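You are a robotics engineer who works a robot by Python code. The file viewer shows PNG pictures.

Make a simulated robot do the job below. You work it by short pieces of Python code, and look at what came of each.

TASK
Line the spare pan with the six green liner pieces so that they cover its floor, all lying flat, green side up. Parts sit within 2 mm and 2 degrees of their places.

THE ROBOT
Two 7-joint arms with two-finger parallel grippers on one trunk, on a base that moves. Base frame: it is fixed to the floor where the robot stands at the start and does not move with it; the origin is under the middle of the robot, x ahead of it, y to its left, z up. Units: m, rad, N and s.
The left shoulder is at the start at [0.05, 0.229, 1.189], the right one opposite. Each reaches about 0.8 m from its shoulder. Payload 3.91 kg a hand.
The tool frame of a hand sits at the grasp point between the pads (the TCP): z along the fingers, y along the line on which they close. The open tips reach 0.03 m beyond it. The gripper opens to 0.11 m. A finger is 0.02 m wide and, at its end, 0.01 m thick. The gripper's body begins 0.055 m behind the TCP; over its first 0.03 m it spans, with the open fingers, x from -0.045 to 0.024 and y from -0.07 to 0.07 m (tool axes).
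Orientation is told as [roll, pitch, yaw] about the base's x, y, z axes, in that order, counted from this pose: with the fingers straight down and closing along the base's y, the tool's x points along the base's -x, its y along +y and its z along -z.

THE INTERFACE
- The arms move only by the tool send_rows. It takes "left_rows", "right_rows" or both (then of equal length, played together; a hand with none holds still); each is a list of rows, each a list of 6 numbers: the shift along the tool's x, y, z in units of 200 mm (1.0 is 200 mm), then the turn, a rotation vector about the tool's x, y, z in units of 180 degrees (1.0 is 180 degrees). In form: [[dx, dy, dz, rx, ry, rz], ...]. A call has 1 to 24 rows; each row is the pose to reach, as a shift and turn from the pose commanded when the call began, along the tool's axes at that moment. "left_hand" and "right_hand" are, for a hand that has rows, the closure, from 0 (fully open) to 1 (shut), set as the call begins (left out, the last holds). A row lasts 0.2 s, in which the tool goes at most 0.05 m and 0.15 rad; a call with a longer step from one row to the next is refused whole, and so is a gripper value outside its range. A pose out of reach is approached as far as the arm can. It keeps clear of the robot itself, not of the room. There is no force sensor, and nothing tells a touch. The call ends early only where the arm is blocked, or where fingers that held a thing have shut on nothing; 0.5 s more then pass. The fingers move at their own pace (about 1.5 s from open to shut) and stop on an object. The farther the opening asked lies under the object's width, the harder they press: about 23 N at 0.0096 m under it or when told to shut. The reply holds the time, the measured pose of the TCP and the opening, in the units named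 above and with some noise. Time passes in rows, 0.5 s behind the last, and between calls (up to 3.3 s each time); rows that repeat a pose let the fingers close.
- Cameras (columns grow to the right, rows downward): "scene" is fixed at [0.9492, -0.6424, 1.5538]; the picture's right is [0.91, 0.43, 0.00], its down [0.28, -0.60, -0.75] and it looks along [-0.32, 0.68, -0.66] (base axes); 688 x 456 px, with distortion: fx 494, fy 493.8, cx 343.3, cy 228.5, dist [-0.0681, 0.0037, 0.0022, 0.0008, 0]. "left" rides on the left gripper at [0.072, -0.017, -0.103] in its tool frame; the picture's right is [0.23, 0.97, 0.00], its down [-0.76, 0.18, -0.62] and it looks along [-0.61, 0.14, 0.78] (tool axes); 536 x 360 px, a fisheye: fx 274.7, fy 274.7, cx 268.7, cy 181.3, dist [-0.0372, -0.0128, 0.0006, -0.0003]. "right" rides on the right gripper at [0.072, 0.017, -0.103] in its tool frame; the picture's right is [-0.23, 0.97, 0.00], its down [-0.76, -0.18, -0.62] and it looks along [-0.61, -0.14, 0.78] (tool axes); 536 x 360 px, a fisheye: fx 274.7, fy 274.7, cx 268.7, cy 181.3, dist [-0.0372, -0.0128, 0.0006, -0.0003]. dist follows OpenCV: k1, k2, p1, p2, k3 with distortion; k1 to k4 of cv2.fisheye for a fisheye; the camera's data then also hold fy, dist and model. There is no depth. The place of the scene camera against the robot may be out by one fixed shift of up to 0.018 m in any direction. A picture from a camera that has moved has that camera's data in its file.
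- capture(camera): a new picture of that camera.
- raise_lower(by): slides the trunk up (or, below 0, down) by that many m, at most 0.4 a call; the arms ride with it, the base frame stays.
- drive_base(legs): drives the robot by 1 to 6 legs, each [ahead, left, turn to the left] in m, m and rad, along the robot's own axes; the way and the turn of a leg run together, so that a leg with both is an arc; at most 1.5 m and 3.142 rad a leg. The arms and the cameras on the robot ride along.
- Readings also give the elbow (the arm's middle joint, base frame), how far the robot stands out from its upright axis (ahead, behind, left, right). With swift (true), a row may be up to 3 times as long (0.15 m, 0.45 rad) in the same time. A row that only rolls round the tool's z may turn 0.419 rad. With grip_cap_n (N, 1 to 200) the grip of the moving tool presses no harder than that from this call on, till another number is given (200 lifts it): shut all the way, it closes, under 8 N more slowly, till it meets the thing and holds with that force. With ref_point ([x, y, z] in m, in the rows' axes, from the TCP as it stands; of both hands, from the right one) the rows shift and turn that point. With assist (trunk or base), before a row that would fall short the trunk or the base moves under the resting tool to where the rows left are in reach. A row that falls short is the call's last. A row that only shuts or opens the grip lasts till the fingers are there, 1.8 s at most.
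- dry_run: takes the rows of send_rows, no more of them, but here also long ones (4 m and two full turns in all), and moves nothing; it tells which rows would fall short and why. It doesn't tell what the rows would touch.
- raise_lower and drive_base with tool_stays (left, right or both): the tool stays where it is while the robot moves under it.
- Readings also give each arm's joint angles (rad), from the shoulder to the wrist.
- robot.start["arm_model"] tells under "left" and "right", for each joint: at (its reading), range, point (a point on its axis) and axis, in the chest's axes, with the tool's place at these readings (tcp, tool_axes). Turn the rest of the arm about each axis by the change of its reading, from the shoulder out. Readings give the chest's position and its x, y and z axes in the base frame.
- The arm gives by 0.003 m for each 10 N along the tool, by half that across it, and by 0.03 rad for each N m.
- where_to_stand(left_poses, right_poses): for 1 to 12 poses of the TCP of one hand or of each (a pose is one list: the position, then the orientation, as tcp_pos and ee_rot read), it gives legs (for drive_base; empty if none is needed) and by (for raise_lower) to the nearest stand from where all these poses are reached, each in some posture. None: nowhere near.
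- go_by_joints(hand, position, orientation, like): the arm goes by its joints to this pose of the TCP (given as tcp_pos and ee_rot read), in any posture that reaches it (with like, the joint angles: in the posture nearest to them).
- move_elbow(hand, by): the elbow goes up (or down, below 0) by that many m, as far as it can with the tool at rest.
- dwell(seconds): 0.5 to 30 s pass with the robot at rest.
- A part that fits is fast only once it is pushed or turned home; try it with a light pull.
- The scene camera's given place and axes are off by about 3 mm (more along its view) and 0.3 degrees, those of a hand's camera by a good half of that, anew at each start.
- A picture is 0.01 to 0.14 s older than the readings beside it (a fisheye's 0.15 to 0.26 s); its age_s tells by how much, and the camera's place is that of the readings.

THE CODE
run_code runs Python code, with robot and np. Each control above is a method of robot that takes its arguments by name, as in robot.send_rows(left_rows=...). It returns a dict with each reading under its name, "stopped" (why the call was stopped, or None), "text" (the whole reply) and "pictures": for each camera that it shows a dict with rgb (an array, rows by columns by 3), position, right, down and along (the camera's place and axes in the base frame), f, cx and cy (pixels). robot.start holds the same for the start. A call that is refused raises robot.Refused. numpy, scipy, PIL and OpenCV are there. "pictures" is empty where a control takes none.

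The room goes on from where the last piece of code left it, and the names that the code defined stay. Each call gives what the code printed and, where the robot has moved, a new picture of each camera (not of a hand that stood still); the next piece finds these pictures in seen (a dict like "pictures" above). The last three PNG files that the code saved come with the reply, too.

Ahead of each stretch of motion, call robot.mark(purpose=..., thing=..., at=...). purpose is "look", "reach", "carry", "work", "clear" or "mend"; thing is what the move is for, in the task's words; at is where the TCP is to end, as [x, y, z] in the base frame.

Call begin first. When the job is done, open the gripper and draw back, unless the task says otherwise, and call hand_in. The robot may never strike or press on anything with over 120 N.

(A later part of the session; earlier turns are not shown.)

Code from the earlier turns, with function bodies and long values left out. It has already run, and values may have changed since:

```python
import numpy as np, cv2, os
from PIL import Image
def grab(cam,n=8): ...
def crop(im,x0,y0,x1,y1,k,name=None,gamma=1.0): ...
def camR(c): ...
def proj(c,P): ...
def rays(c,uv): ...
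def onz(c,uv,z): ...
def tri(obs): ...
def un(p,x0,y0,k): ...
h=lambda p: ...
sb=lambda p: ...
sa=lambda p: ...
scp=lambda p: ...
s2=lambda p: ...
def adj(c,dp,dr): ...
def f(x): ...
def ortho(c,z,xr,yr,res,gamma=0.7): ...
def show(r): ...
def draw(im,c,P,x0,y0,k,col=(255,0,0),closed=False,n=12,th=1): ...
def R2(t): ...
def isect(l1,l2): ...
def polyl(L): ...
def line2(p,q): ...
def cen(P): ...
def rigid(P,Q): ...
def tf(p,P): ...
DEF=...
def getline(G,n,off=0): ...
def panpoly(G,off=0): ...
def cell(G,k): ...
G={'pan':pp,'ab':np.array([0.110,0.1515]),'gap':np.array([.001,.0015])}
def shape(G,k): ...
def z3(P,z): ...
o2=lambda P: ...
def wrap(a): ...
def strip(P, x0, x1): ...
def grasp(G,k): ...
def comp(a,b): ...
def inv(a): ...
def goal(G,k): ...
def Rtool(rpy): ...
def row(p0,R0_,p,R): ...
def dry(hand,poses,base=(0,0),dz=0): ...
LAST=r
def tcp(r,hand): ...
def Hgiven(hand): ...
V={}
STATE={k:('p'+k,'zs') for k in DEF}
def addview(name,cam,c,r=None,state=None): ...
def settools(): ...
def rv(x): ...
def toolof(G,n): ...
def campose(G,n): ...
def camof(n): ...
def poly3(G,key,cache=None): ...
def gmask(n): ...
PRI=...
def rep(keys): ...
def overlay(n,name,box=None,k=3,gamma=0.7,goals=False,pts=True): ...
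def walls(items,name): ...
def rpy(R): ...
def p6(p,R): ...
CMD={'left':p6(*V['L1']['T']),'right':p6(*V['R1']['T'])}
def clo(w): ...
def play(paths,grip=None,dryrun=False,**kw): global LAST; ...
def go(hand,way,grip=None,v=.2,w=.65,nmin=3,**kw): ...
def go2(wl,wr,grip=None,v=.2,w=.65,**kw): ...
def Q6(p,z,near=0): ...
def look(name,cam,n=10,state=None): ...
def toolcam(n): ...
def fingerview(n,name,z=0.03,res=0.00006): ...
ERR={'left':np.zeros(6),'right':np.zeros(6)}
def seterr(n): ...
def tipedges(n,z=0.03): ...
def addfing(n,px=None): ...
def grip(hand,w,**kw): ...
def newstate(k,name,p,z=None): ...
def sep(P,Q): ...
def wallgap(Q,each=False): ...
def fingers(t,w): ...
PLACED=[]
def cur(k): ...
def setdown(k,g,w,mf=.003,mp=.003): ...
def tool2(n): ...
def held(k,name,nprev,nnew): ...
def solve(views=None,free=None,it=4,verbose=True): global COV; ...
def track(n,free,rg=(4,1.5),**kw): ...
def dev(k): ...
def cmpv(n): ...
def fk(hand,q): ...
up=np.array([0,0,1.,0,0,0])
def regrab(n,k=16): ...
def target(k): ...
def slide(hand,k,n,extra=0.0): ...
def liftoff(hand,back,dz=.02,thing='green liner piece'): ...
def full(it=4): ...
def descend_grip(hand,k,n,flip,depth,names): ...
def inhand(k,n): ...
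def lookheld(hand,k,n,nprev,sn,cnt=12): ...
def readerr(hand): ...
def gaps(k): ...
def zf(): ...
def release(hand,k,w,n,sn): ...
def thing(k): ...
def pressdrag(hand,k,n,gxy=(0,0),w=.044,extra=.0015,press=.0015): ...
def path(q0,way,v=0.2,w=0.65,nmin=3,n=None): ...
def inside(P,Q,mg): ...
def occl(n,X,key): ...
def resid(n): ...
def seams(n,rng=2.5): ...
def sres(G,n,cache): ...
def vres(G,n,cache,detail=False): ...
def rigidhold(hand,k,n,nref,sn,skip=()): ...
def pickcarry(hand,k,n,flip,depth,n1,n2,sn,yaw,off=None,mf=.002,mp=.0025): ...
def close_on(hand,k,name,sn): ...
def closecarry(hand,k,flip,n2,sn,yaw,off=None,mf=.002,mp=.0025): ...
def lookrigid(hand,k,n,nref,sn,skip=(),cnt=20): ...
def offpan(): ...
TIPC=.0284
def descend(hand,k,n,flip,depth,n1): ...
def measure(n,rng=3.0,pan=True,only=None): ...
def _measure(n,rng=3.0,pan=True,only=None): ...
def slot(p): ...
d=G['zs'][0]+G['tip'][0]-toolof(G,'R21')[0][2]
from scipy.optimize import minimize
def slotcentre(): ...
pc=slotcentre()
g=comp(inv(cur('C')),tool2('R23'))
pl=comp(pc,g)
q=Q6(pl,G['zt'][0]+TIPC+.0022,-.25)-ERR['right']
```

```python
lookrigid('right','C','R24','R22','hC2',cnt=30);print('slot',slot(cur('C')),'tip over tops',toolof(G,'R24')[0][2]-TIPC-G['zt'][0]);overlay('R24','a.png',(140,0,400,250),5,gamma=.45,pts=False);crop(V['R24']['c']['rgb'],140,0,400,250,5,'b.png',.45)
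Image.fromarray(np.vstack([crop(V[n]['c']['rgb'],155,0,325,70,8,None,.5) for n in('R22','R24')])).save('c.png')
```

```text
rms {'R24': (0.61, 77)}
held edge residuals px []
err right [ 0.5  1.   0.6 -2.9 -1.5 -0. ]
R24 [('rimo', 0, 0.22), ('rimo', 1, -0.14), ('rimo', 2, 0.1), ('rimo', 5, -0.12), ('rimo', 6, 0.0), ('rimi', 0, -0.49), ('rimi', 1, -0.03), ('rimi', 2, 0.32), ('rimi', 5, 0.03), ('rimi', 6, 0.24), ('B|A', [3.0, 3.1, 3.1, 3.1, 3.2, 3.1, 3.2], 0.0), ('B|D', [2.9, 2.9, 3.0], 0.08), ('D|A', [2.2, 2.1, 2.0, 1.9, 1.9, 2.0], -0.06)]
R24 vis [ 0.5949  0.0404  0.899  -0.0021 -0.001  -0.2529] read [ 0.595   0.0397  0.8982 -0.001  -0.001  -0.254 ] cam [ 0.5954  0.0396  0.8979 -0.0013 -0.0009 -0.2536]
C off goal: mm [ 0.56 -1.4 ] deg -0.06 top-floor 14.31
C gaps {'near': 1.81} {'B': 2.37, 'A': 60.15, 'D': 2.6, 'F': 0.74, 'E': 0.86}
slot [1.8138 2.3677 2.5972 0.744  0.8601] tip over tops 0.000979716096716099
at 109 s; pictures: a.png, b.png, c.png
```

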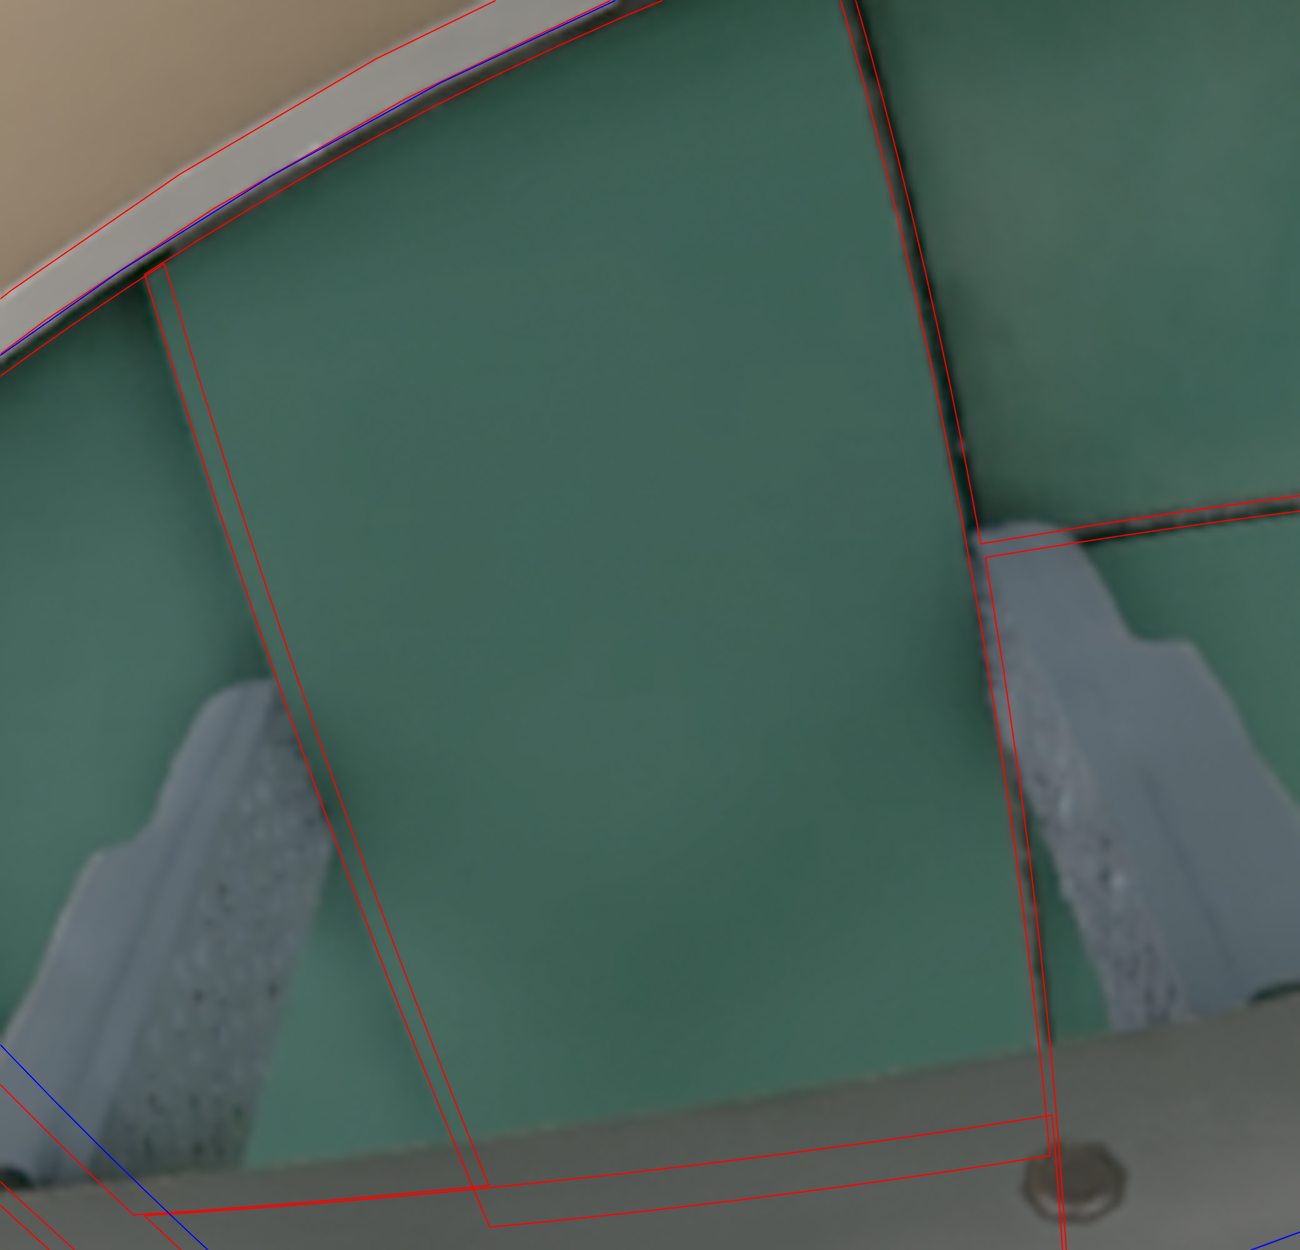

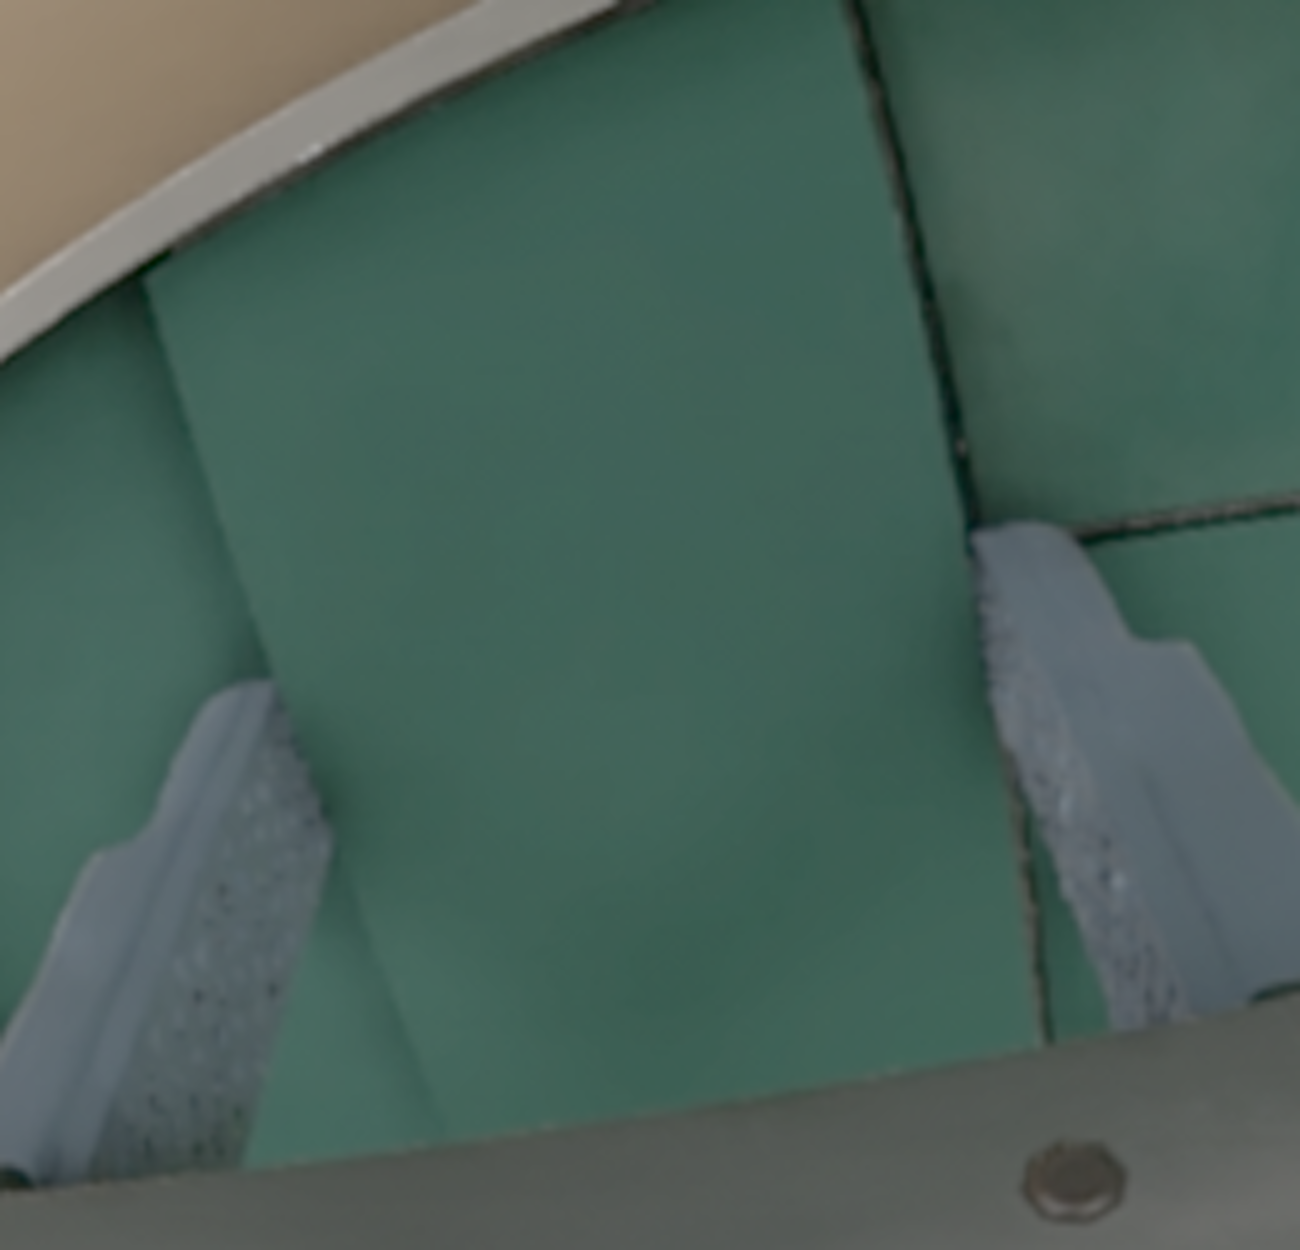

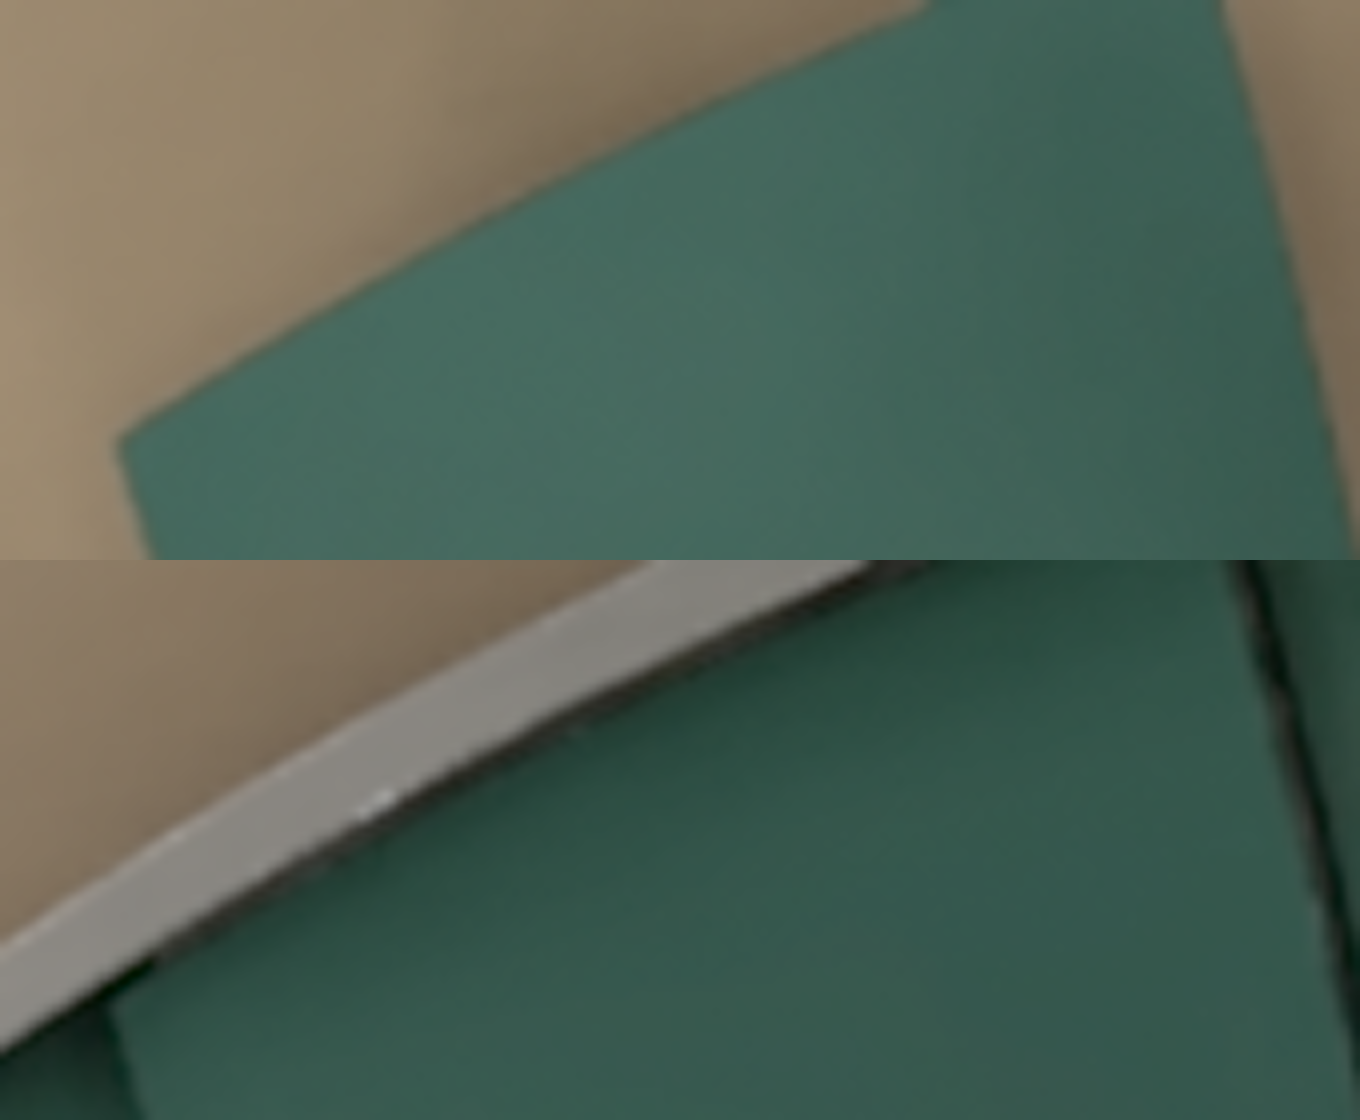

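```python
play({'right':np.array([CMD['right']+[-.0006,.001,0,0,0,.001]]*3)})
lookrigid('right','C','R25','R22','hC3',cnt=24);s=slot(cur('C'));tipz=toolof(G,'R25')[0][2]-TIPC-G['zt'][0];print('slot',s,'tip over tops',tipz)
if s.min()>.85 and tipz>.0002: grip('right',.081)
```

```text
{"right joints allow a turn about the tool's z of": [4.363, -1.92]}
right t 109.4 n 3 at [ 0.5938  0.0404  0.8986  0.001  -0.001  -0.254 ] err [ 0.1 -0.   0.3  0.1 -1.5 -2.1] w 0.0743 elbow [0.6507, -0.2481, 1.1332] q [1.403, 0.274, -1.773, 2.073, -1.833, 1.436, -1.056] chest z 1.1894
rms {'R25': (0.84, 77)}
held edge residuals px []
err right [ 0.2  0.8  0.5 -2.3 -1.  -0.4]
R25 [('rimo', 0, 0.22), ('rimo', 1, -0.14), ('rimo', 2, 0.02), ('rimo', 5, -0.08), ('rimo', 6, -0.02), ('rimi', 0, -0.58), ('rimi', 1, -0.04), ('rimi', 2, 0.28), ('rimi', 5, 0.01), ('rimi', 6, 0.25), ('B|A', [3.2, 3.1, 3.2, 2.9, 3.2, 2.9, 3.0], 0.01), ('B|D', [2.8, 3.0, 3.0], 0.12), ('D|A', [2.4, 2.1, 2.2, 1.9, 2.0], -0.07)]
R25 vis [ 0.5939  0.0412  0.8989 -0.0014 -0.0005 -0.2523] read [ 0.5938  0.0404  0.8986  0.001  -0.001  -0.254 ] cam [ 0.5937  0.0392  0.8991  0.0003  0.0009 -0.2543]
C off goal: mm [-0.42 -0.61] deg -0.03 top-floor 14.200000000000001
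C gaps {'near': 0.81} {'B': 1.84, 'A': 59.58, 'D': 1.98, 'F': 1.9, 'E': 1.36}
slot [0.8109 1.8398 1.985  1.898  1.3596] tip over tops 0.0008569404062777064
at 109 s; pictures: scene
```

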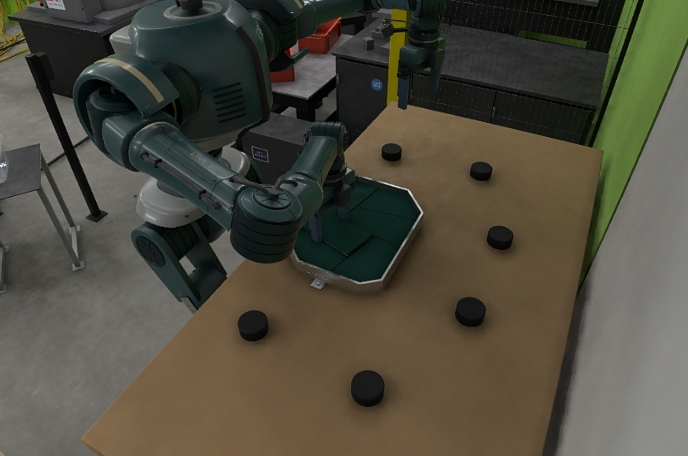

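```python
print(LAST['right_gripper_width'])
c=grab('right',30);crop(c['rgb'],90,0,520,240,4,'b.png',.45)
crop(grab('scene',8)['rgb'],270,160,440,305,7,'c.png',.5)
```

```text
0.0743
at 109 s; pictures: b.png, c.png
```

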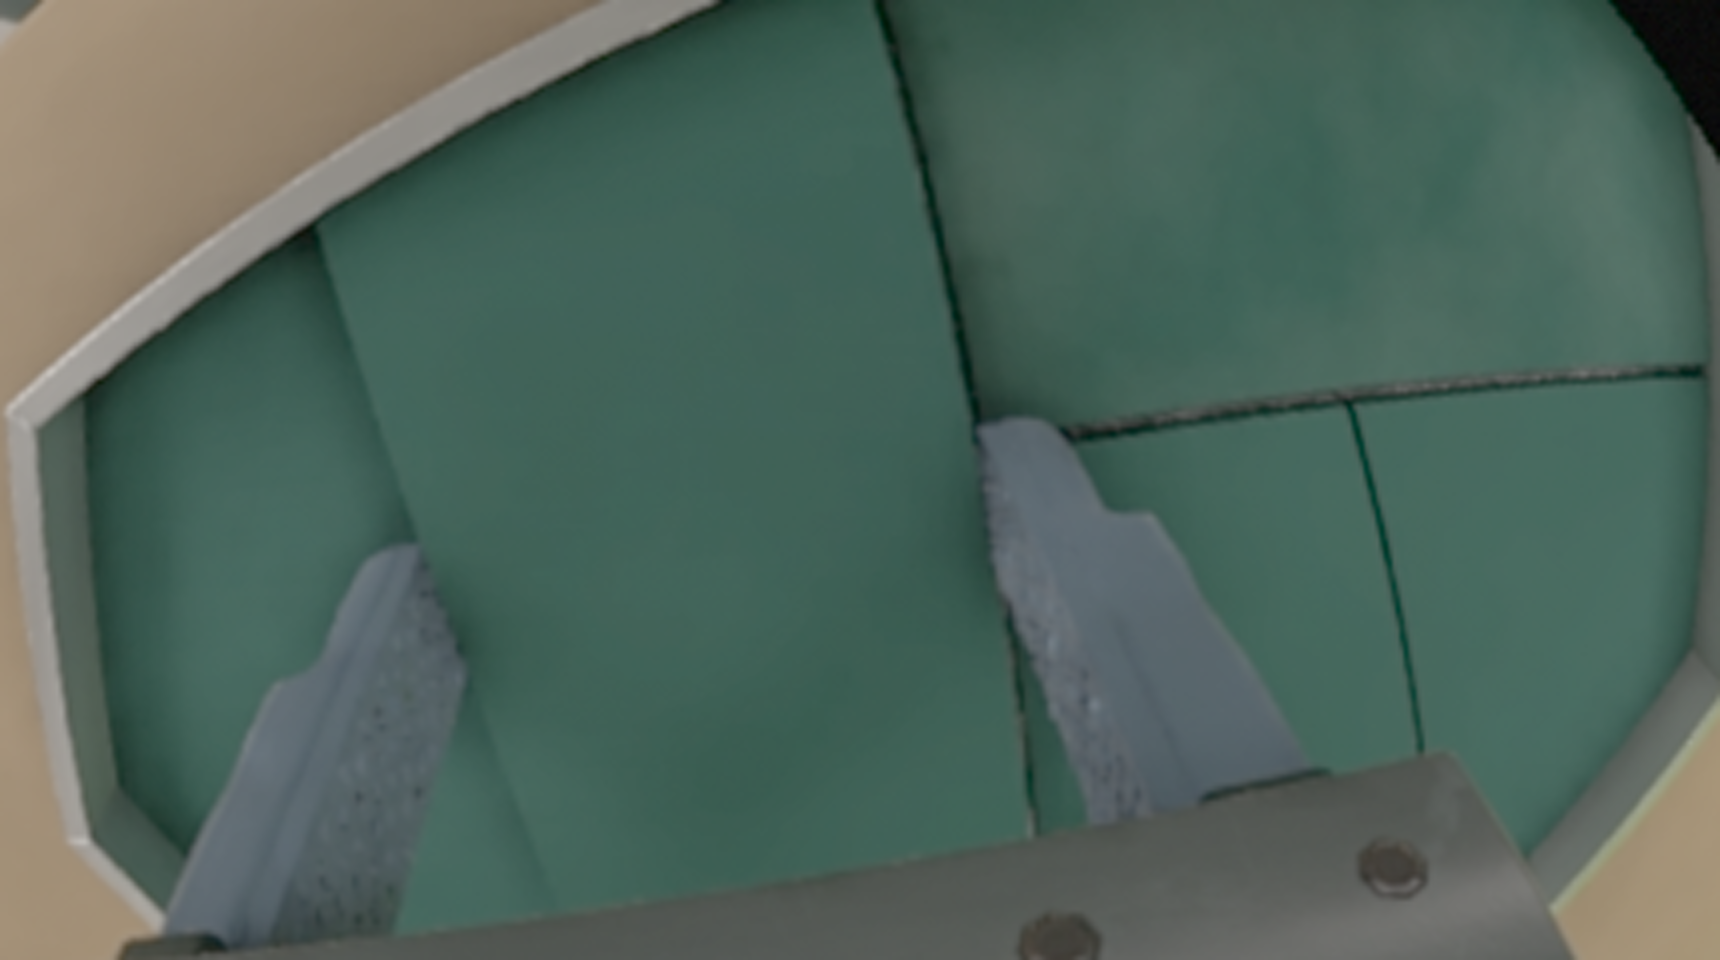

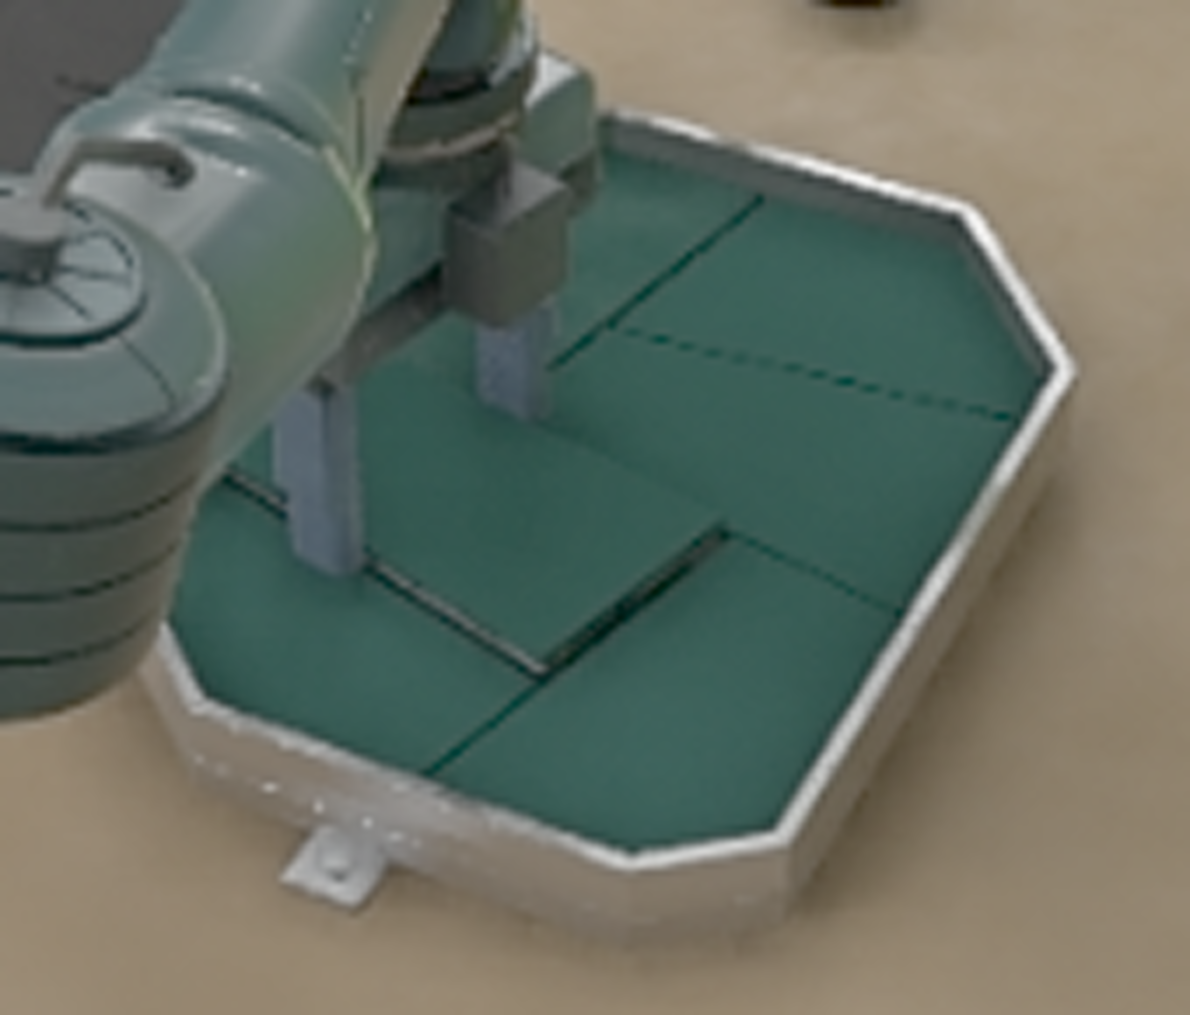

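```python
robot.mark(purpose='clear',thing=thing('C'),at=[float(x) for x in CMD['right'][:3]])
grip('right',.081)
```

```text
{"right joints allow a turn about the tool's z of": [4.363, -1.92]}
right t 110.0 n 1 at [ 0.5939  0.0405  0.8987  0.001  -0.001  -0.254 ] err [ 0.2  0.1  0.4  0.1 -1.5 -2.1] w 0.0811 elbow [0.6507, -0.2481, 1.1332] q [1.403, 0.274, -1.773, 2.072, -1.833, 1.436, -1.058] chest z 1.1894
at 110 s; pictures: scene, right
```

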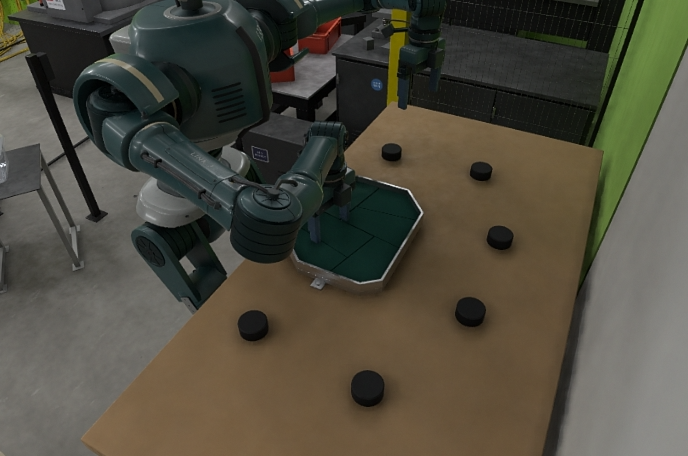

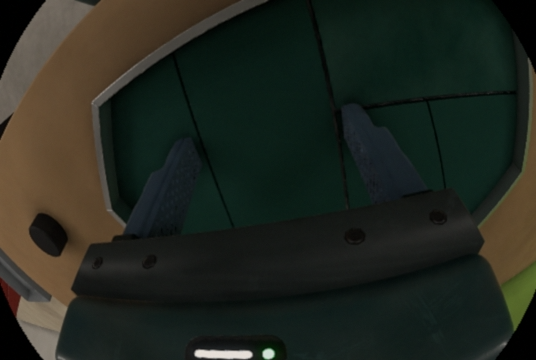

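```python
newstate('C','sC1',cur('C'),'zt');PRI['sC1']=(G['sC1'].copy(),np.array([.001,.001,.01]));look('R26','right',30);track('R26',['sC1'],rg=(3,1.5));resid('R26');dev('C');print(slot(cur('C')))
overlay('R26','a.png',gamma=.5);crop(V['R26']['c']['rgb'],90,0,520,240,4,'b.png',.45)
crop(grab('scene',8)['rgb'],270,160,440,305,7,'c.png',.5)
```

```text
rms {'R26': (0.91, 90)}
err right [ 0.2  0.7  0.5 -0.8 -2.3 -0. ]
R26 [('rimo', 0, 0.19), ('rimo', 1, -0.09), ('rimo', 2, -0.19), ('rimo', 5, -0.09), ('rimo', 6, -0.0), ('rimi', 0, -0.62), ('rimi', 1, -0.09), ('rimi', 5, 0.04), ('rimi', 6, 0.2), ('B|A', [3.0, 3.1, 3.2, 2.9, 3.2, 3.1, 3.0], -0.01), ('B|D', [3.1, 3.0], 0.06), ('C|B', [2.5, 2.3, 2.5, 2.4], 0.17), ('C|D', [2.6, 2.6, 2.5, 2.6], 0.23), ('D|A', [2.1, 2.0, 1.9, 2.1, 1.8], -0.24), ('E|C', [2.1, 2.0, 1.9, 2.0, 2.0, 1.7, 1.7, 1.8], -0.27)]
C off goal: mm [-3.02 -0.19] deg -0.12 top-floor 6.0
[-1.8299  1.8382  2.2245  4.5647  0.8732]
at 110 s; pictures: a.png, b.png, c.png
```

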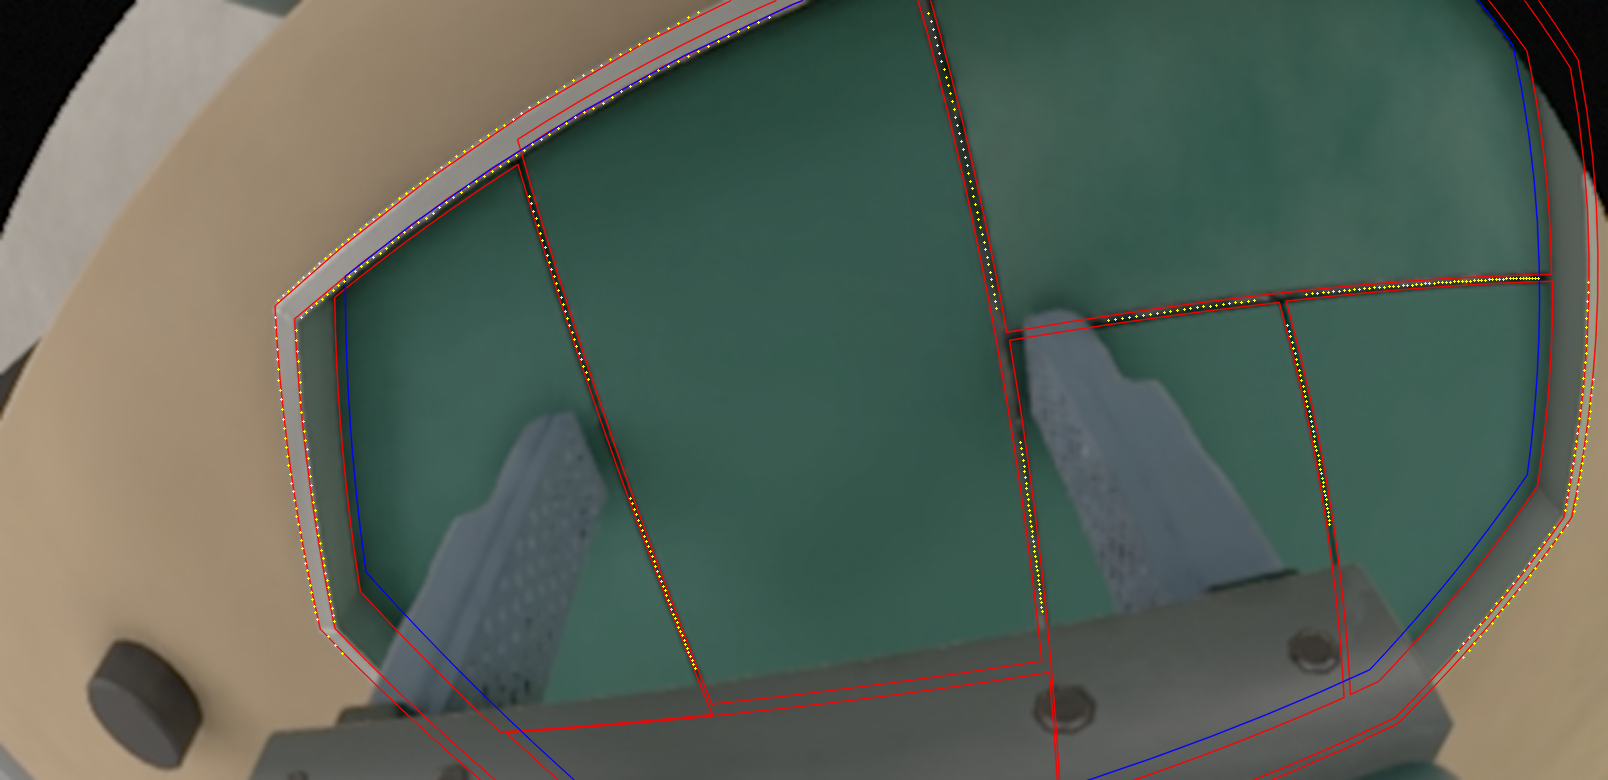

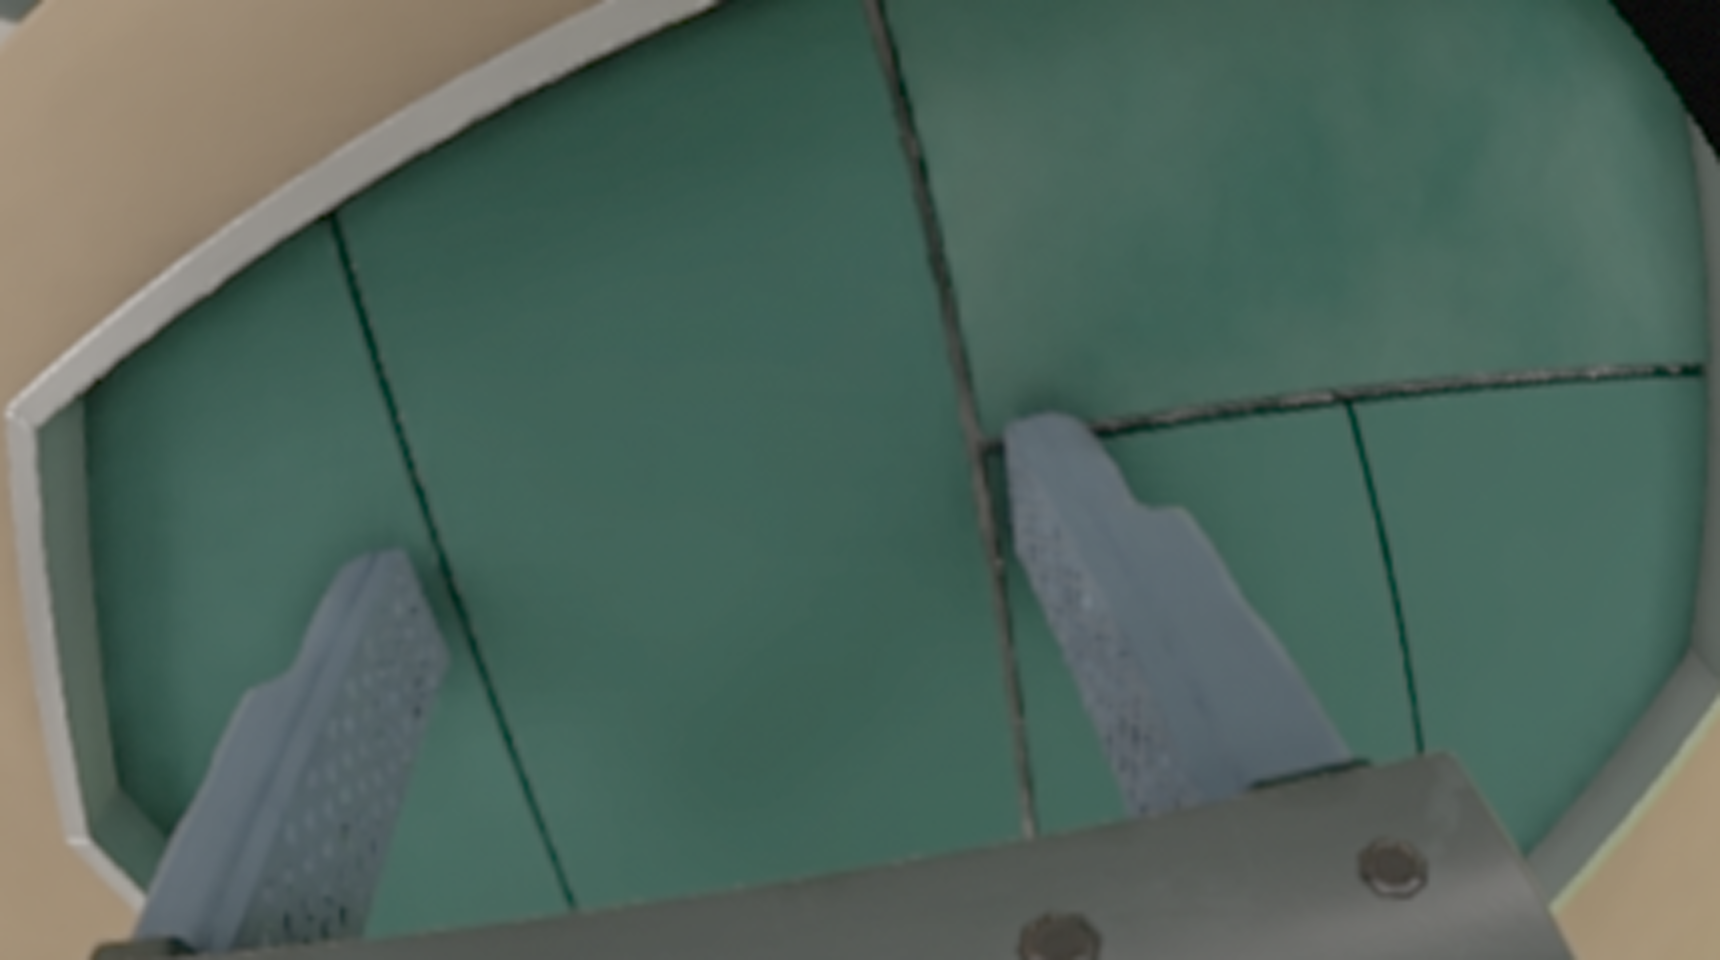

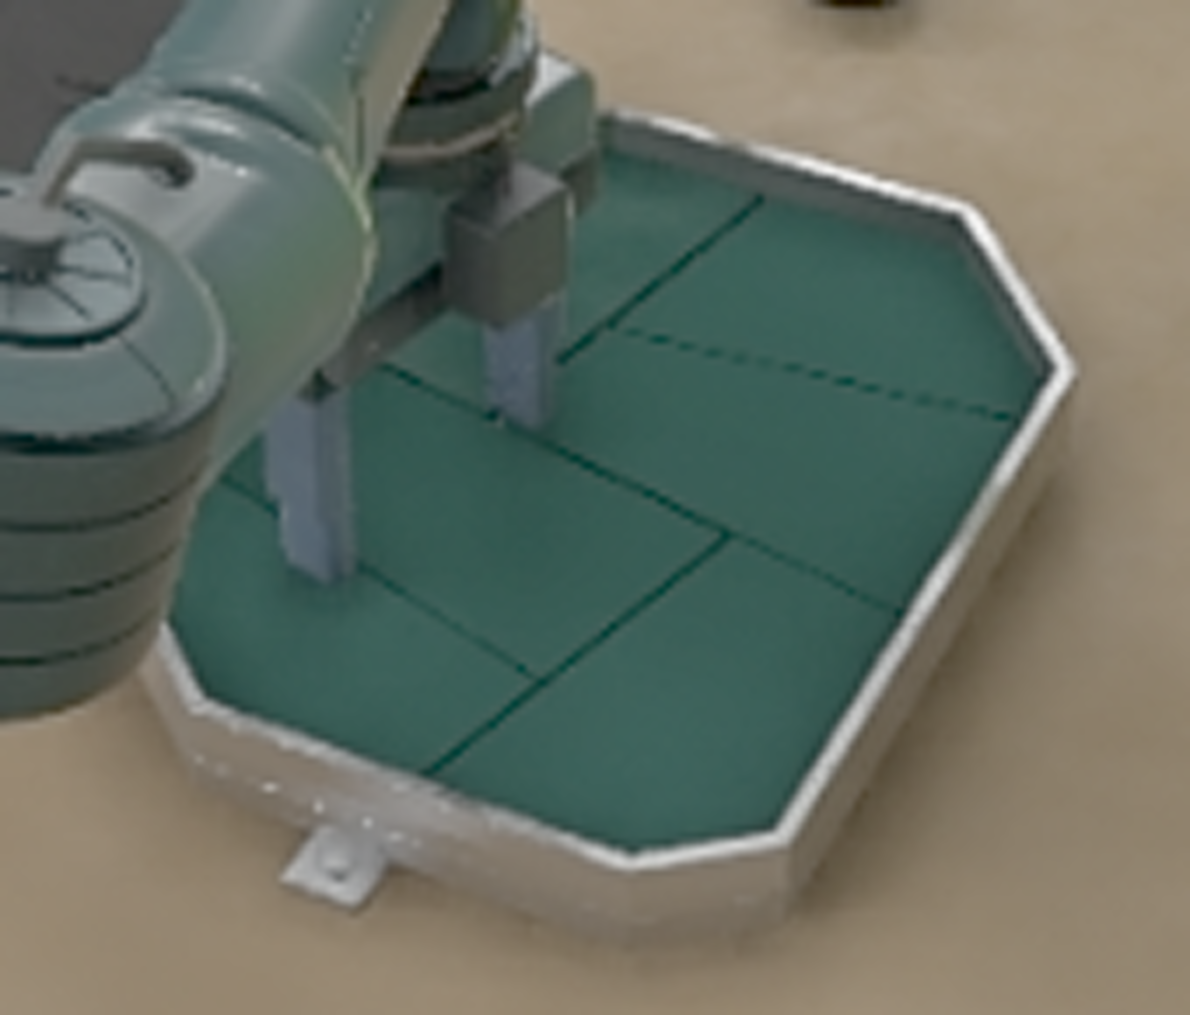

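```python
G['sC1']=PRI['sC1'][0].copy();PRI['sC1']=(G['sC1'].copy(),np.array([.0005,.0007,.01]))
robot.mark(purpose='clear',thing=thing('C'),at=[0.585,0.035,1.01])
go('right',[CMD['right']+up*.05,[0.585,0.035,1.01,0,0,-.1]],grip=.11)
```

```text
{"right joints allow a turn about the tool's z of": [4.189, -1.745]}
right t 111.7 n 6 at [ 0.5862  0.0343  1.01    0.      0.002  -0.104 ] err [ 1.2 -0.7  0.   0.   2.  -4. ] w 0.1099 elbow [0.6558, -0.26, 1.1922] q [1.592, 0.302, -1.546, 2.171, -1.534, 1.583, -1.171] chest z 1.1894
at 112 s; pictures: scene, right
```

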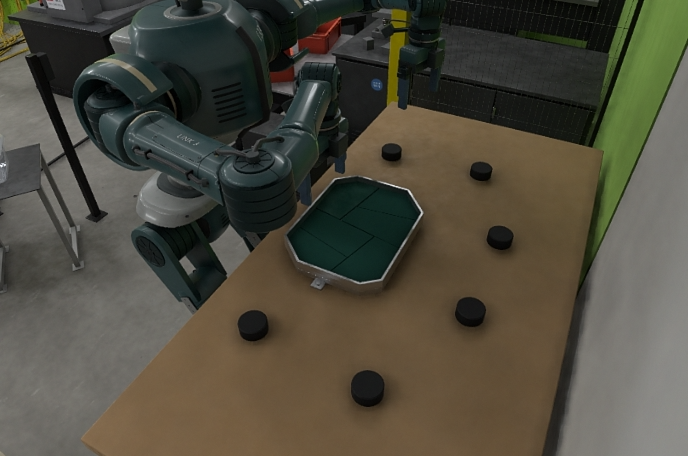

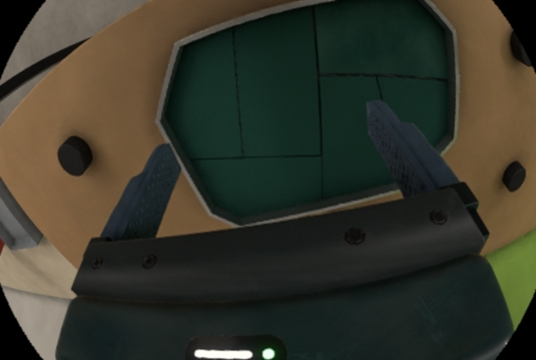

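```python
readerr('right');look('R27','right',40);track('R27',[],rg=(4,2,1.5));full();measure('R27',1.5);full();resid('R27');rep(['pan','ab','gap','zr','zt']+[STATE[k][0] for k in DEF])
PLACED.append('C')
for k in DEF:
    dev(k);gaps(k);print('   worst corner mm',np.linalg.norm(tf(cur(k),shape(G,k))-tf(goal(G,k),shape(G,k)),axis=1).max()*1000)
Image.fromarray(ortho(camof('R27'),G['zt'][0],(0.51,0.775),(-0.10,0.245),0.00022,.45)).save('a.png')
overlay('R27','b.png',(110,0,460,230),5,gamma=.5,pts=False)
crop(grab('scene',8)['rgb'],270,160,440,305,7,'c.png',.5)
```

```text
rms {'R27': (0.6, 115)}
err right [ 0.3 -0.3  0.6  2.8  0.5 -2.6]
R27 [('rimo', 1, 0.04), ('rimo', 2, -0.06), ('rimo', 3, 0.1), ('rimo', 5, -0.18), ('rimo', 6, -0.1), ('rimo', 7, 0.11), ('rimi', 0, -0.24), ('rimi', 1, 0.07), ('rimi', 2, 0.12), ('rimi', 3, 0.15), ('rimi', 4, -0.11), ('rimi', 6, 0.18), ('rimi', 7, 0.07), ('B|A', [3.9, 4.0, 3.8, 3.6, 3.9, 3.7, 3.7], 0.01), ('B|D', [4.0, 3.3, 3.6, 3.6], -0.02), ('C|B', [2.8, 2.9, 2.9, 3.1, 3.3], 0.02), ('C|D', [2.9, 3.1, 2.8, 3.0, 2.7, 2.7, 2.9], 0.01), ('D|A', [2.7], -0.11), ('E|C', [3.1, 2.8, 2.7, 3.1, 2.8, 2.7, 2.7, 2.6], 0.03), ('F|C', [3.2, 3.2, 3.8, 3.2, 2.9, 3.2], -0.04), ('F|D', [3.3, 3.3, 3.2, 2.8], -0.0), ('F|E', [3.5, 3.2, 3.3, 2.9], 0.1)]
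pan [640.75  71.18 -32.45] +- [0.16 0.17 0.78]
ab [110.4 150.4] +- [0.11 0.15]
gap [1.23 1.17] +- [0.1 0.1]
zr [883.83] +- [0.24]
zt [869.72] +- [0.25]
sA4 [677.71 176.71 -28.49] +- [0.22 0.22 1.71]
sB4 [577.72 156.17 -30.31] +- [0.19 0.21 1.19]
sC1 [604.42  39.13 -32.93] +- [0.28 0.23 2.16]
sD3 [684.89 101.17 -35.12] +- [0.2  0.2  1.29]
sE4 [590.9  -33.18 -32.9 ] +- [0.34 0.24 2.02]
sF5 [703.35 -16.21 -35.81] +- [0.2  0.28 1.98]
A off goal: mm [0.25 0.45] deg 0.23 top-floor 6.0
A gaps {'far': 0.88, 'FL': 0.5, 'left': 0.7} {'B': 1.83, 'D': 1.15, 'F': 80.32, 'E': 133.71, 'C': 59.14}
   worst corner mm 0.8309843223976633
B off goal: mm [-0.43  0.28] deg 0.12 top-floor 6.0
B gaps {'near': 0.72, 'left': 0.85, 'NL': 0.66} {'A': 1.83, 'D': 1.79, 'F': 91.37, 'E': 71.51, 'C': 2.06}
   worst corner mm 0.6969290026591387
C off goal: mm [-0.25 -0.78] deg -0.03 top-floor 6.0
C gaps {'near': 1.0} {'B': 2.06, 'A': 59.14, 'D': 2.1, 'F': 1.67, 'E': 1.57}
   worst corner mm 0.8505941629462089
D off goal: mm [0.41 0.03] deg -0.15 top-floor 6.0
D gaps {'far': 0.71, 'FL': 9.2} {'B': 1.79, 'A': 1.15, 'F': 0.68, 'E': 76.92, 'C': 2.1}
   worst corner mm 0.5450241834417344
E off goal: mm [-0.12 -1.24] deg -0.03 top-floor 6.0
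E gaps {'near': 1.16, 'NR': 0.22, 'right': -0.04} {'B': 71.51, 'A': 133.71, 'D': 76.92, 'F': 1.19, 'C': 1.57}
   worst corner mm 1.279225572227478
F off goal: mm [0.64 0.34] deg -0.19 top-floor 6.0
F gaps {'right': 1.55, 'FR': 1.08, 'far': 0.39} {'B': 91.37, 'A': 80.32, 'D': 0.68, 'E': 1.19, 'C': 1.67}
   worst corner mm 0.9806716428261799
at 112 s; pictures: a.png, b.png, c.png
```

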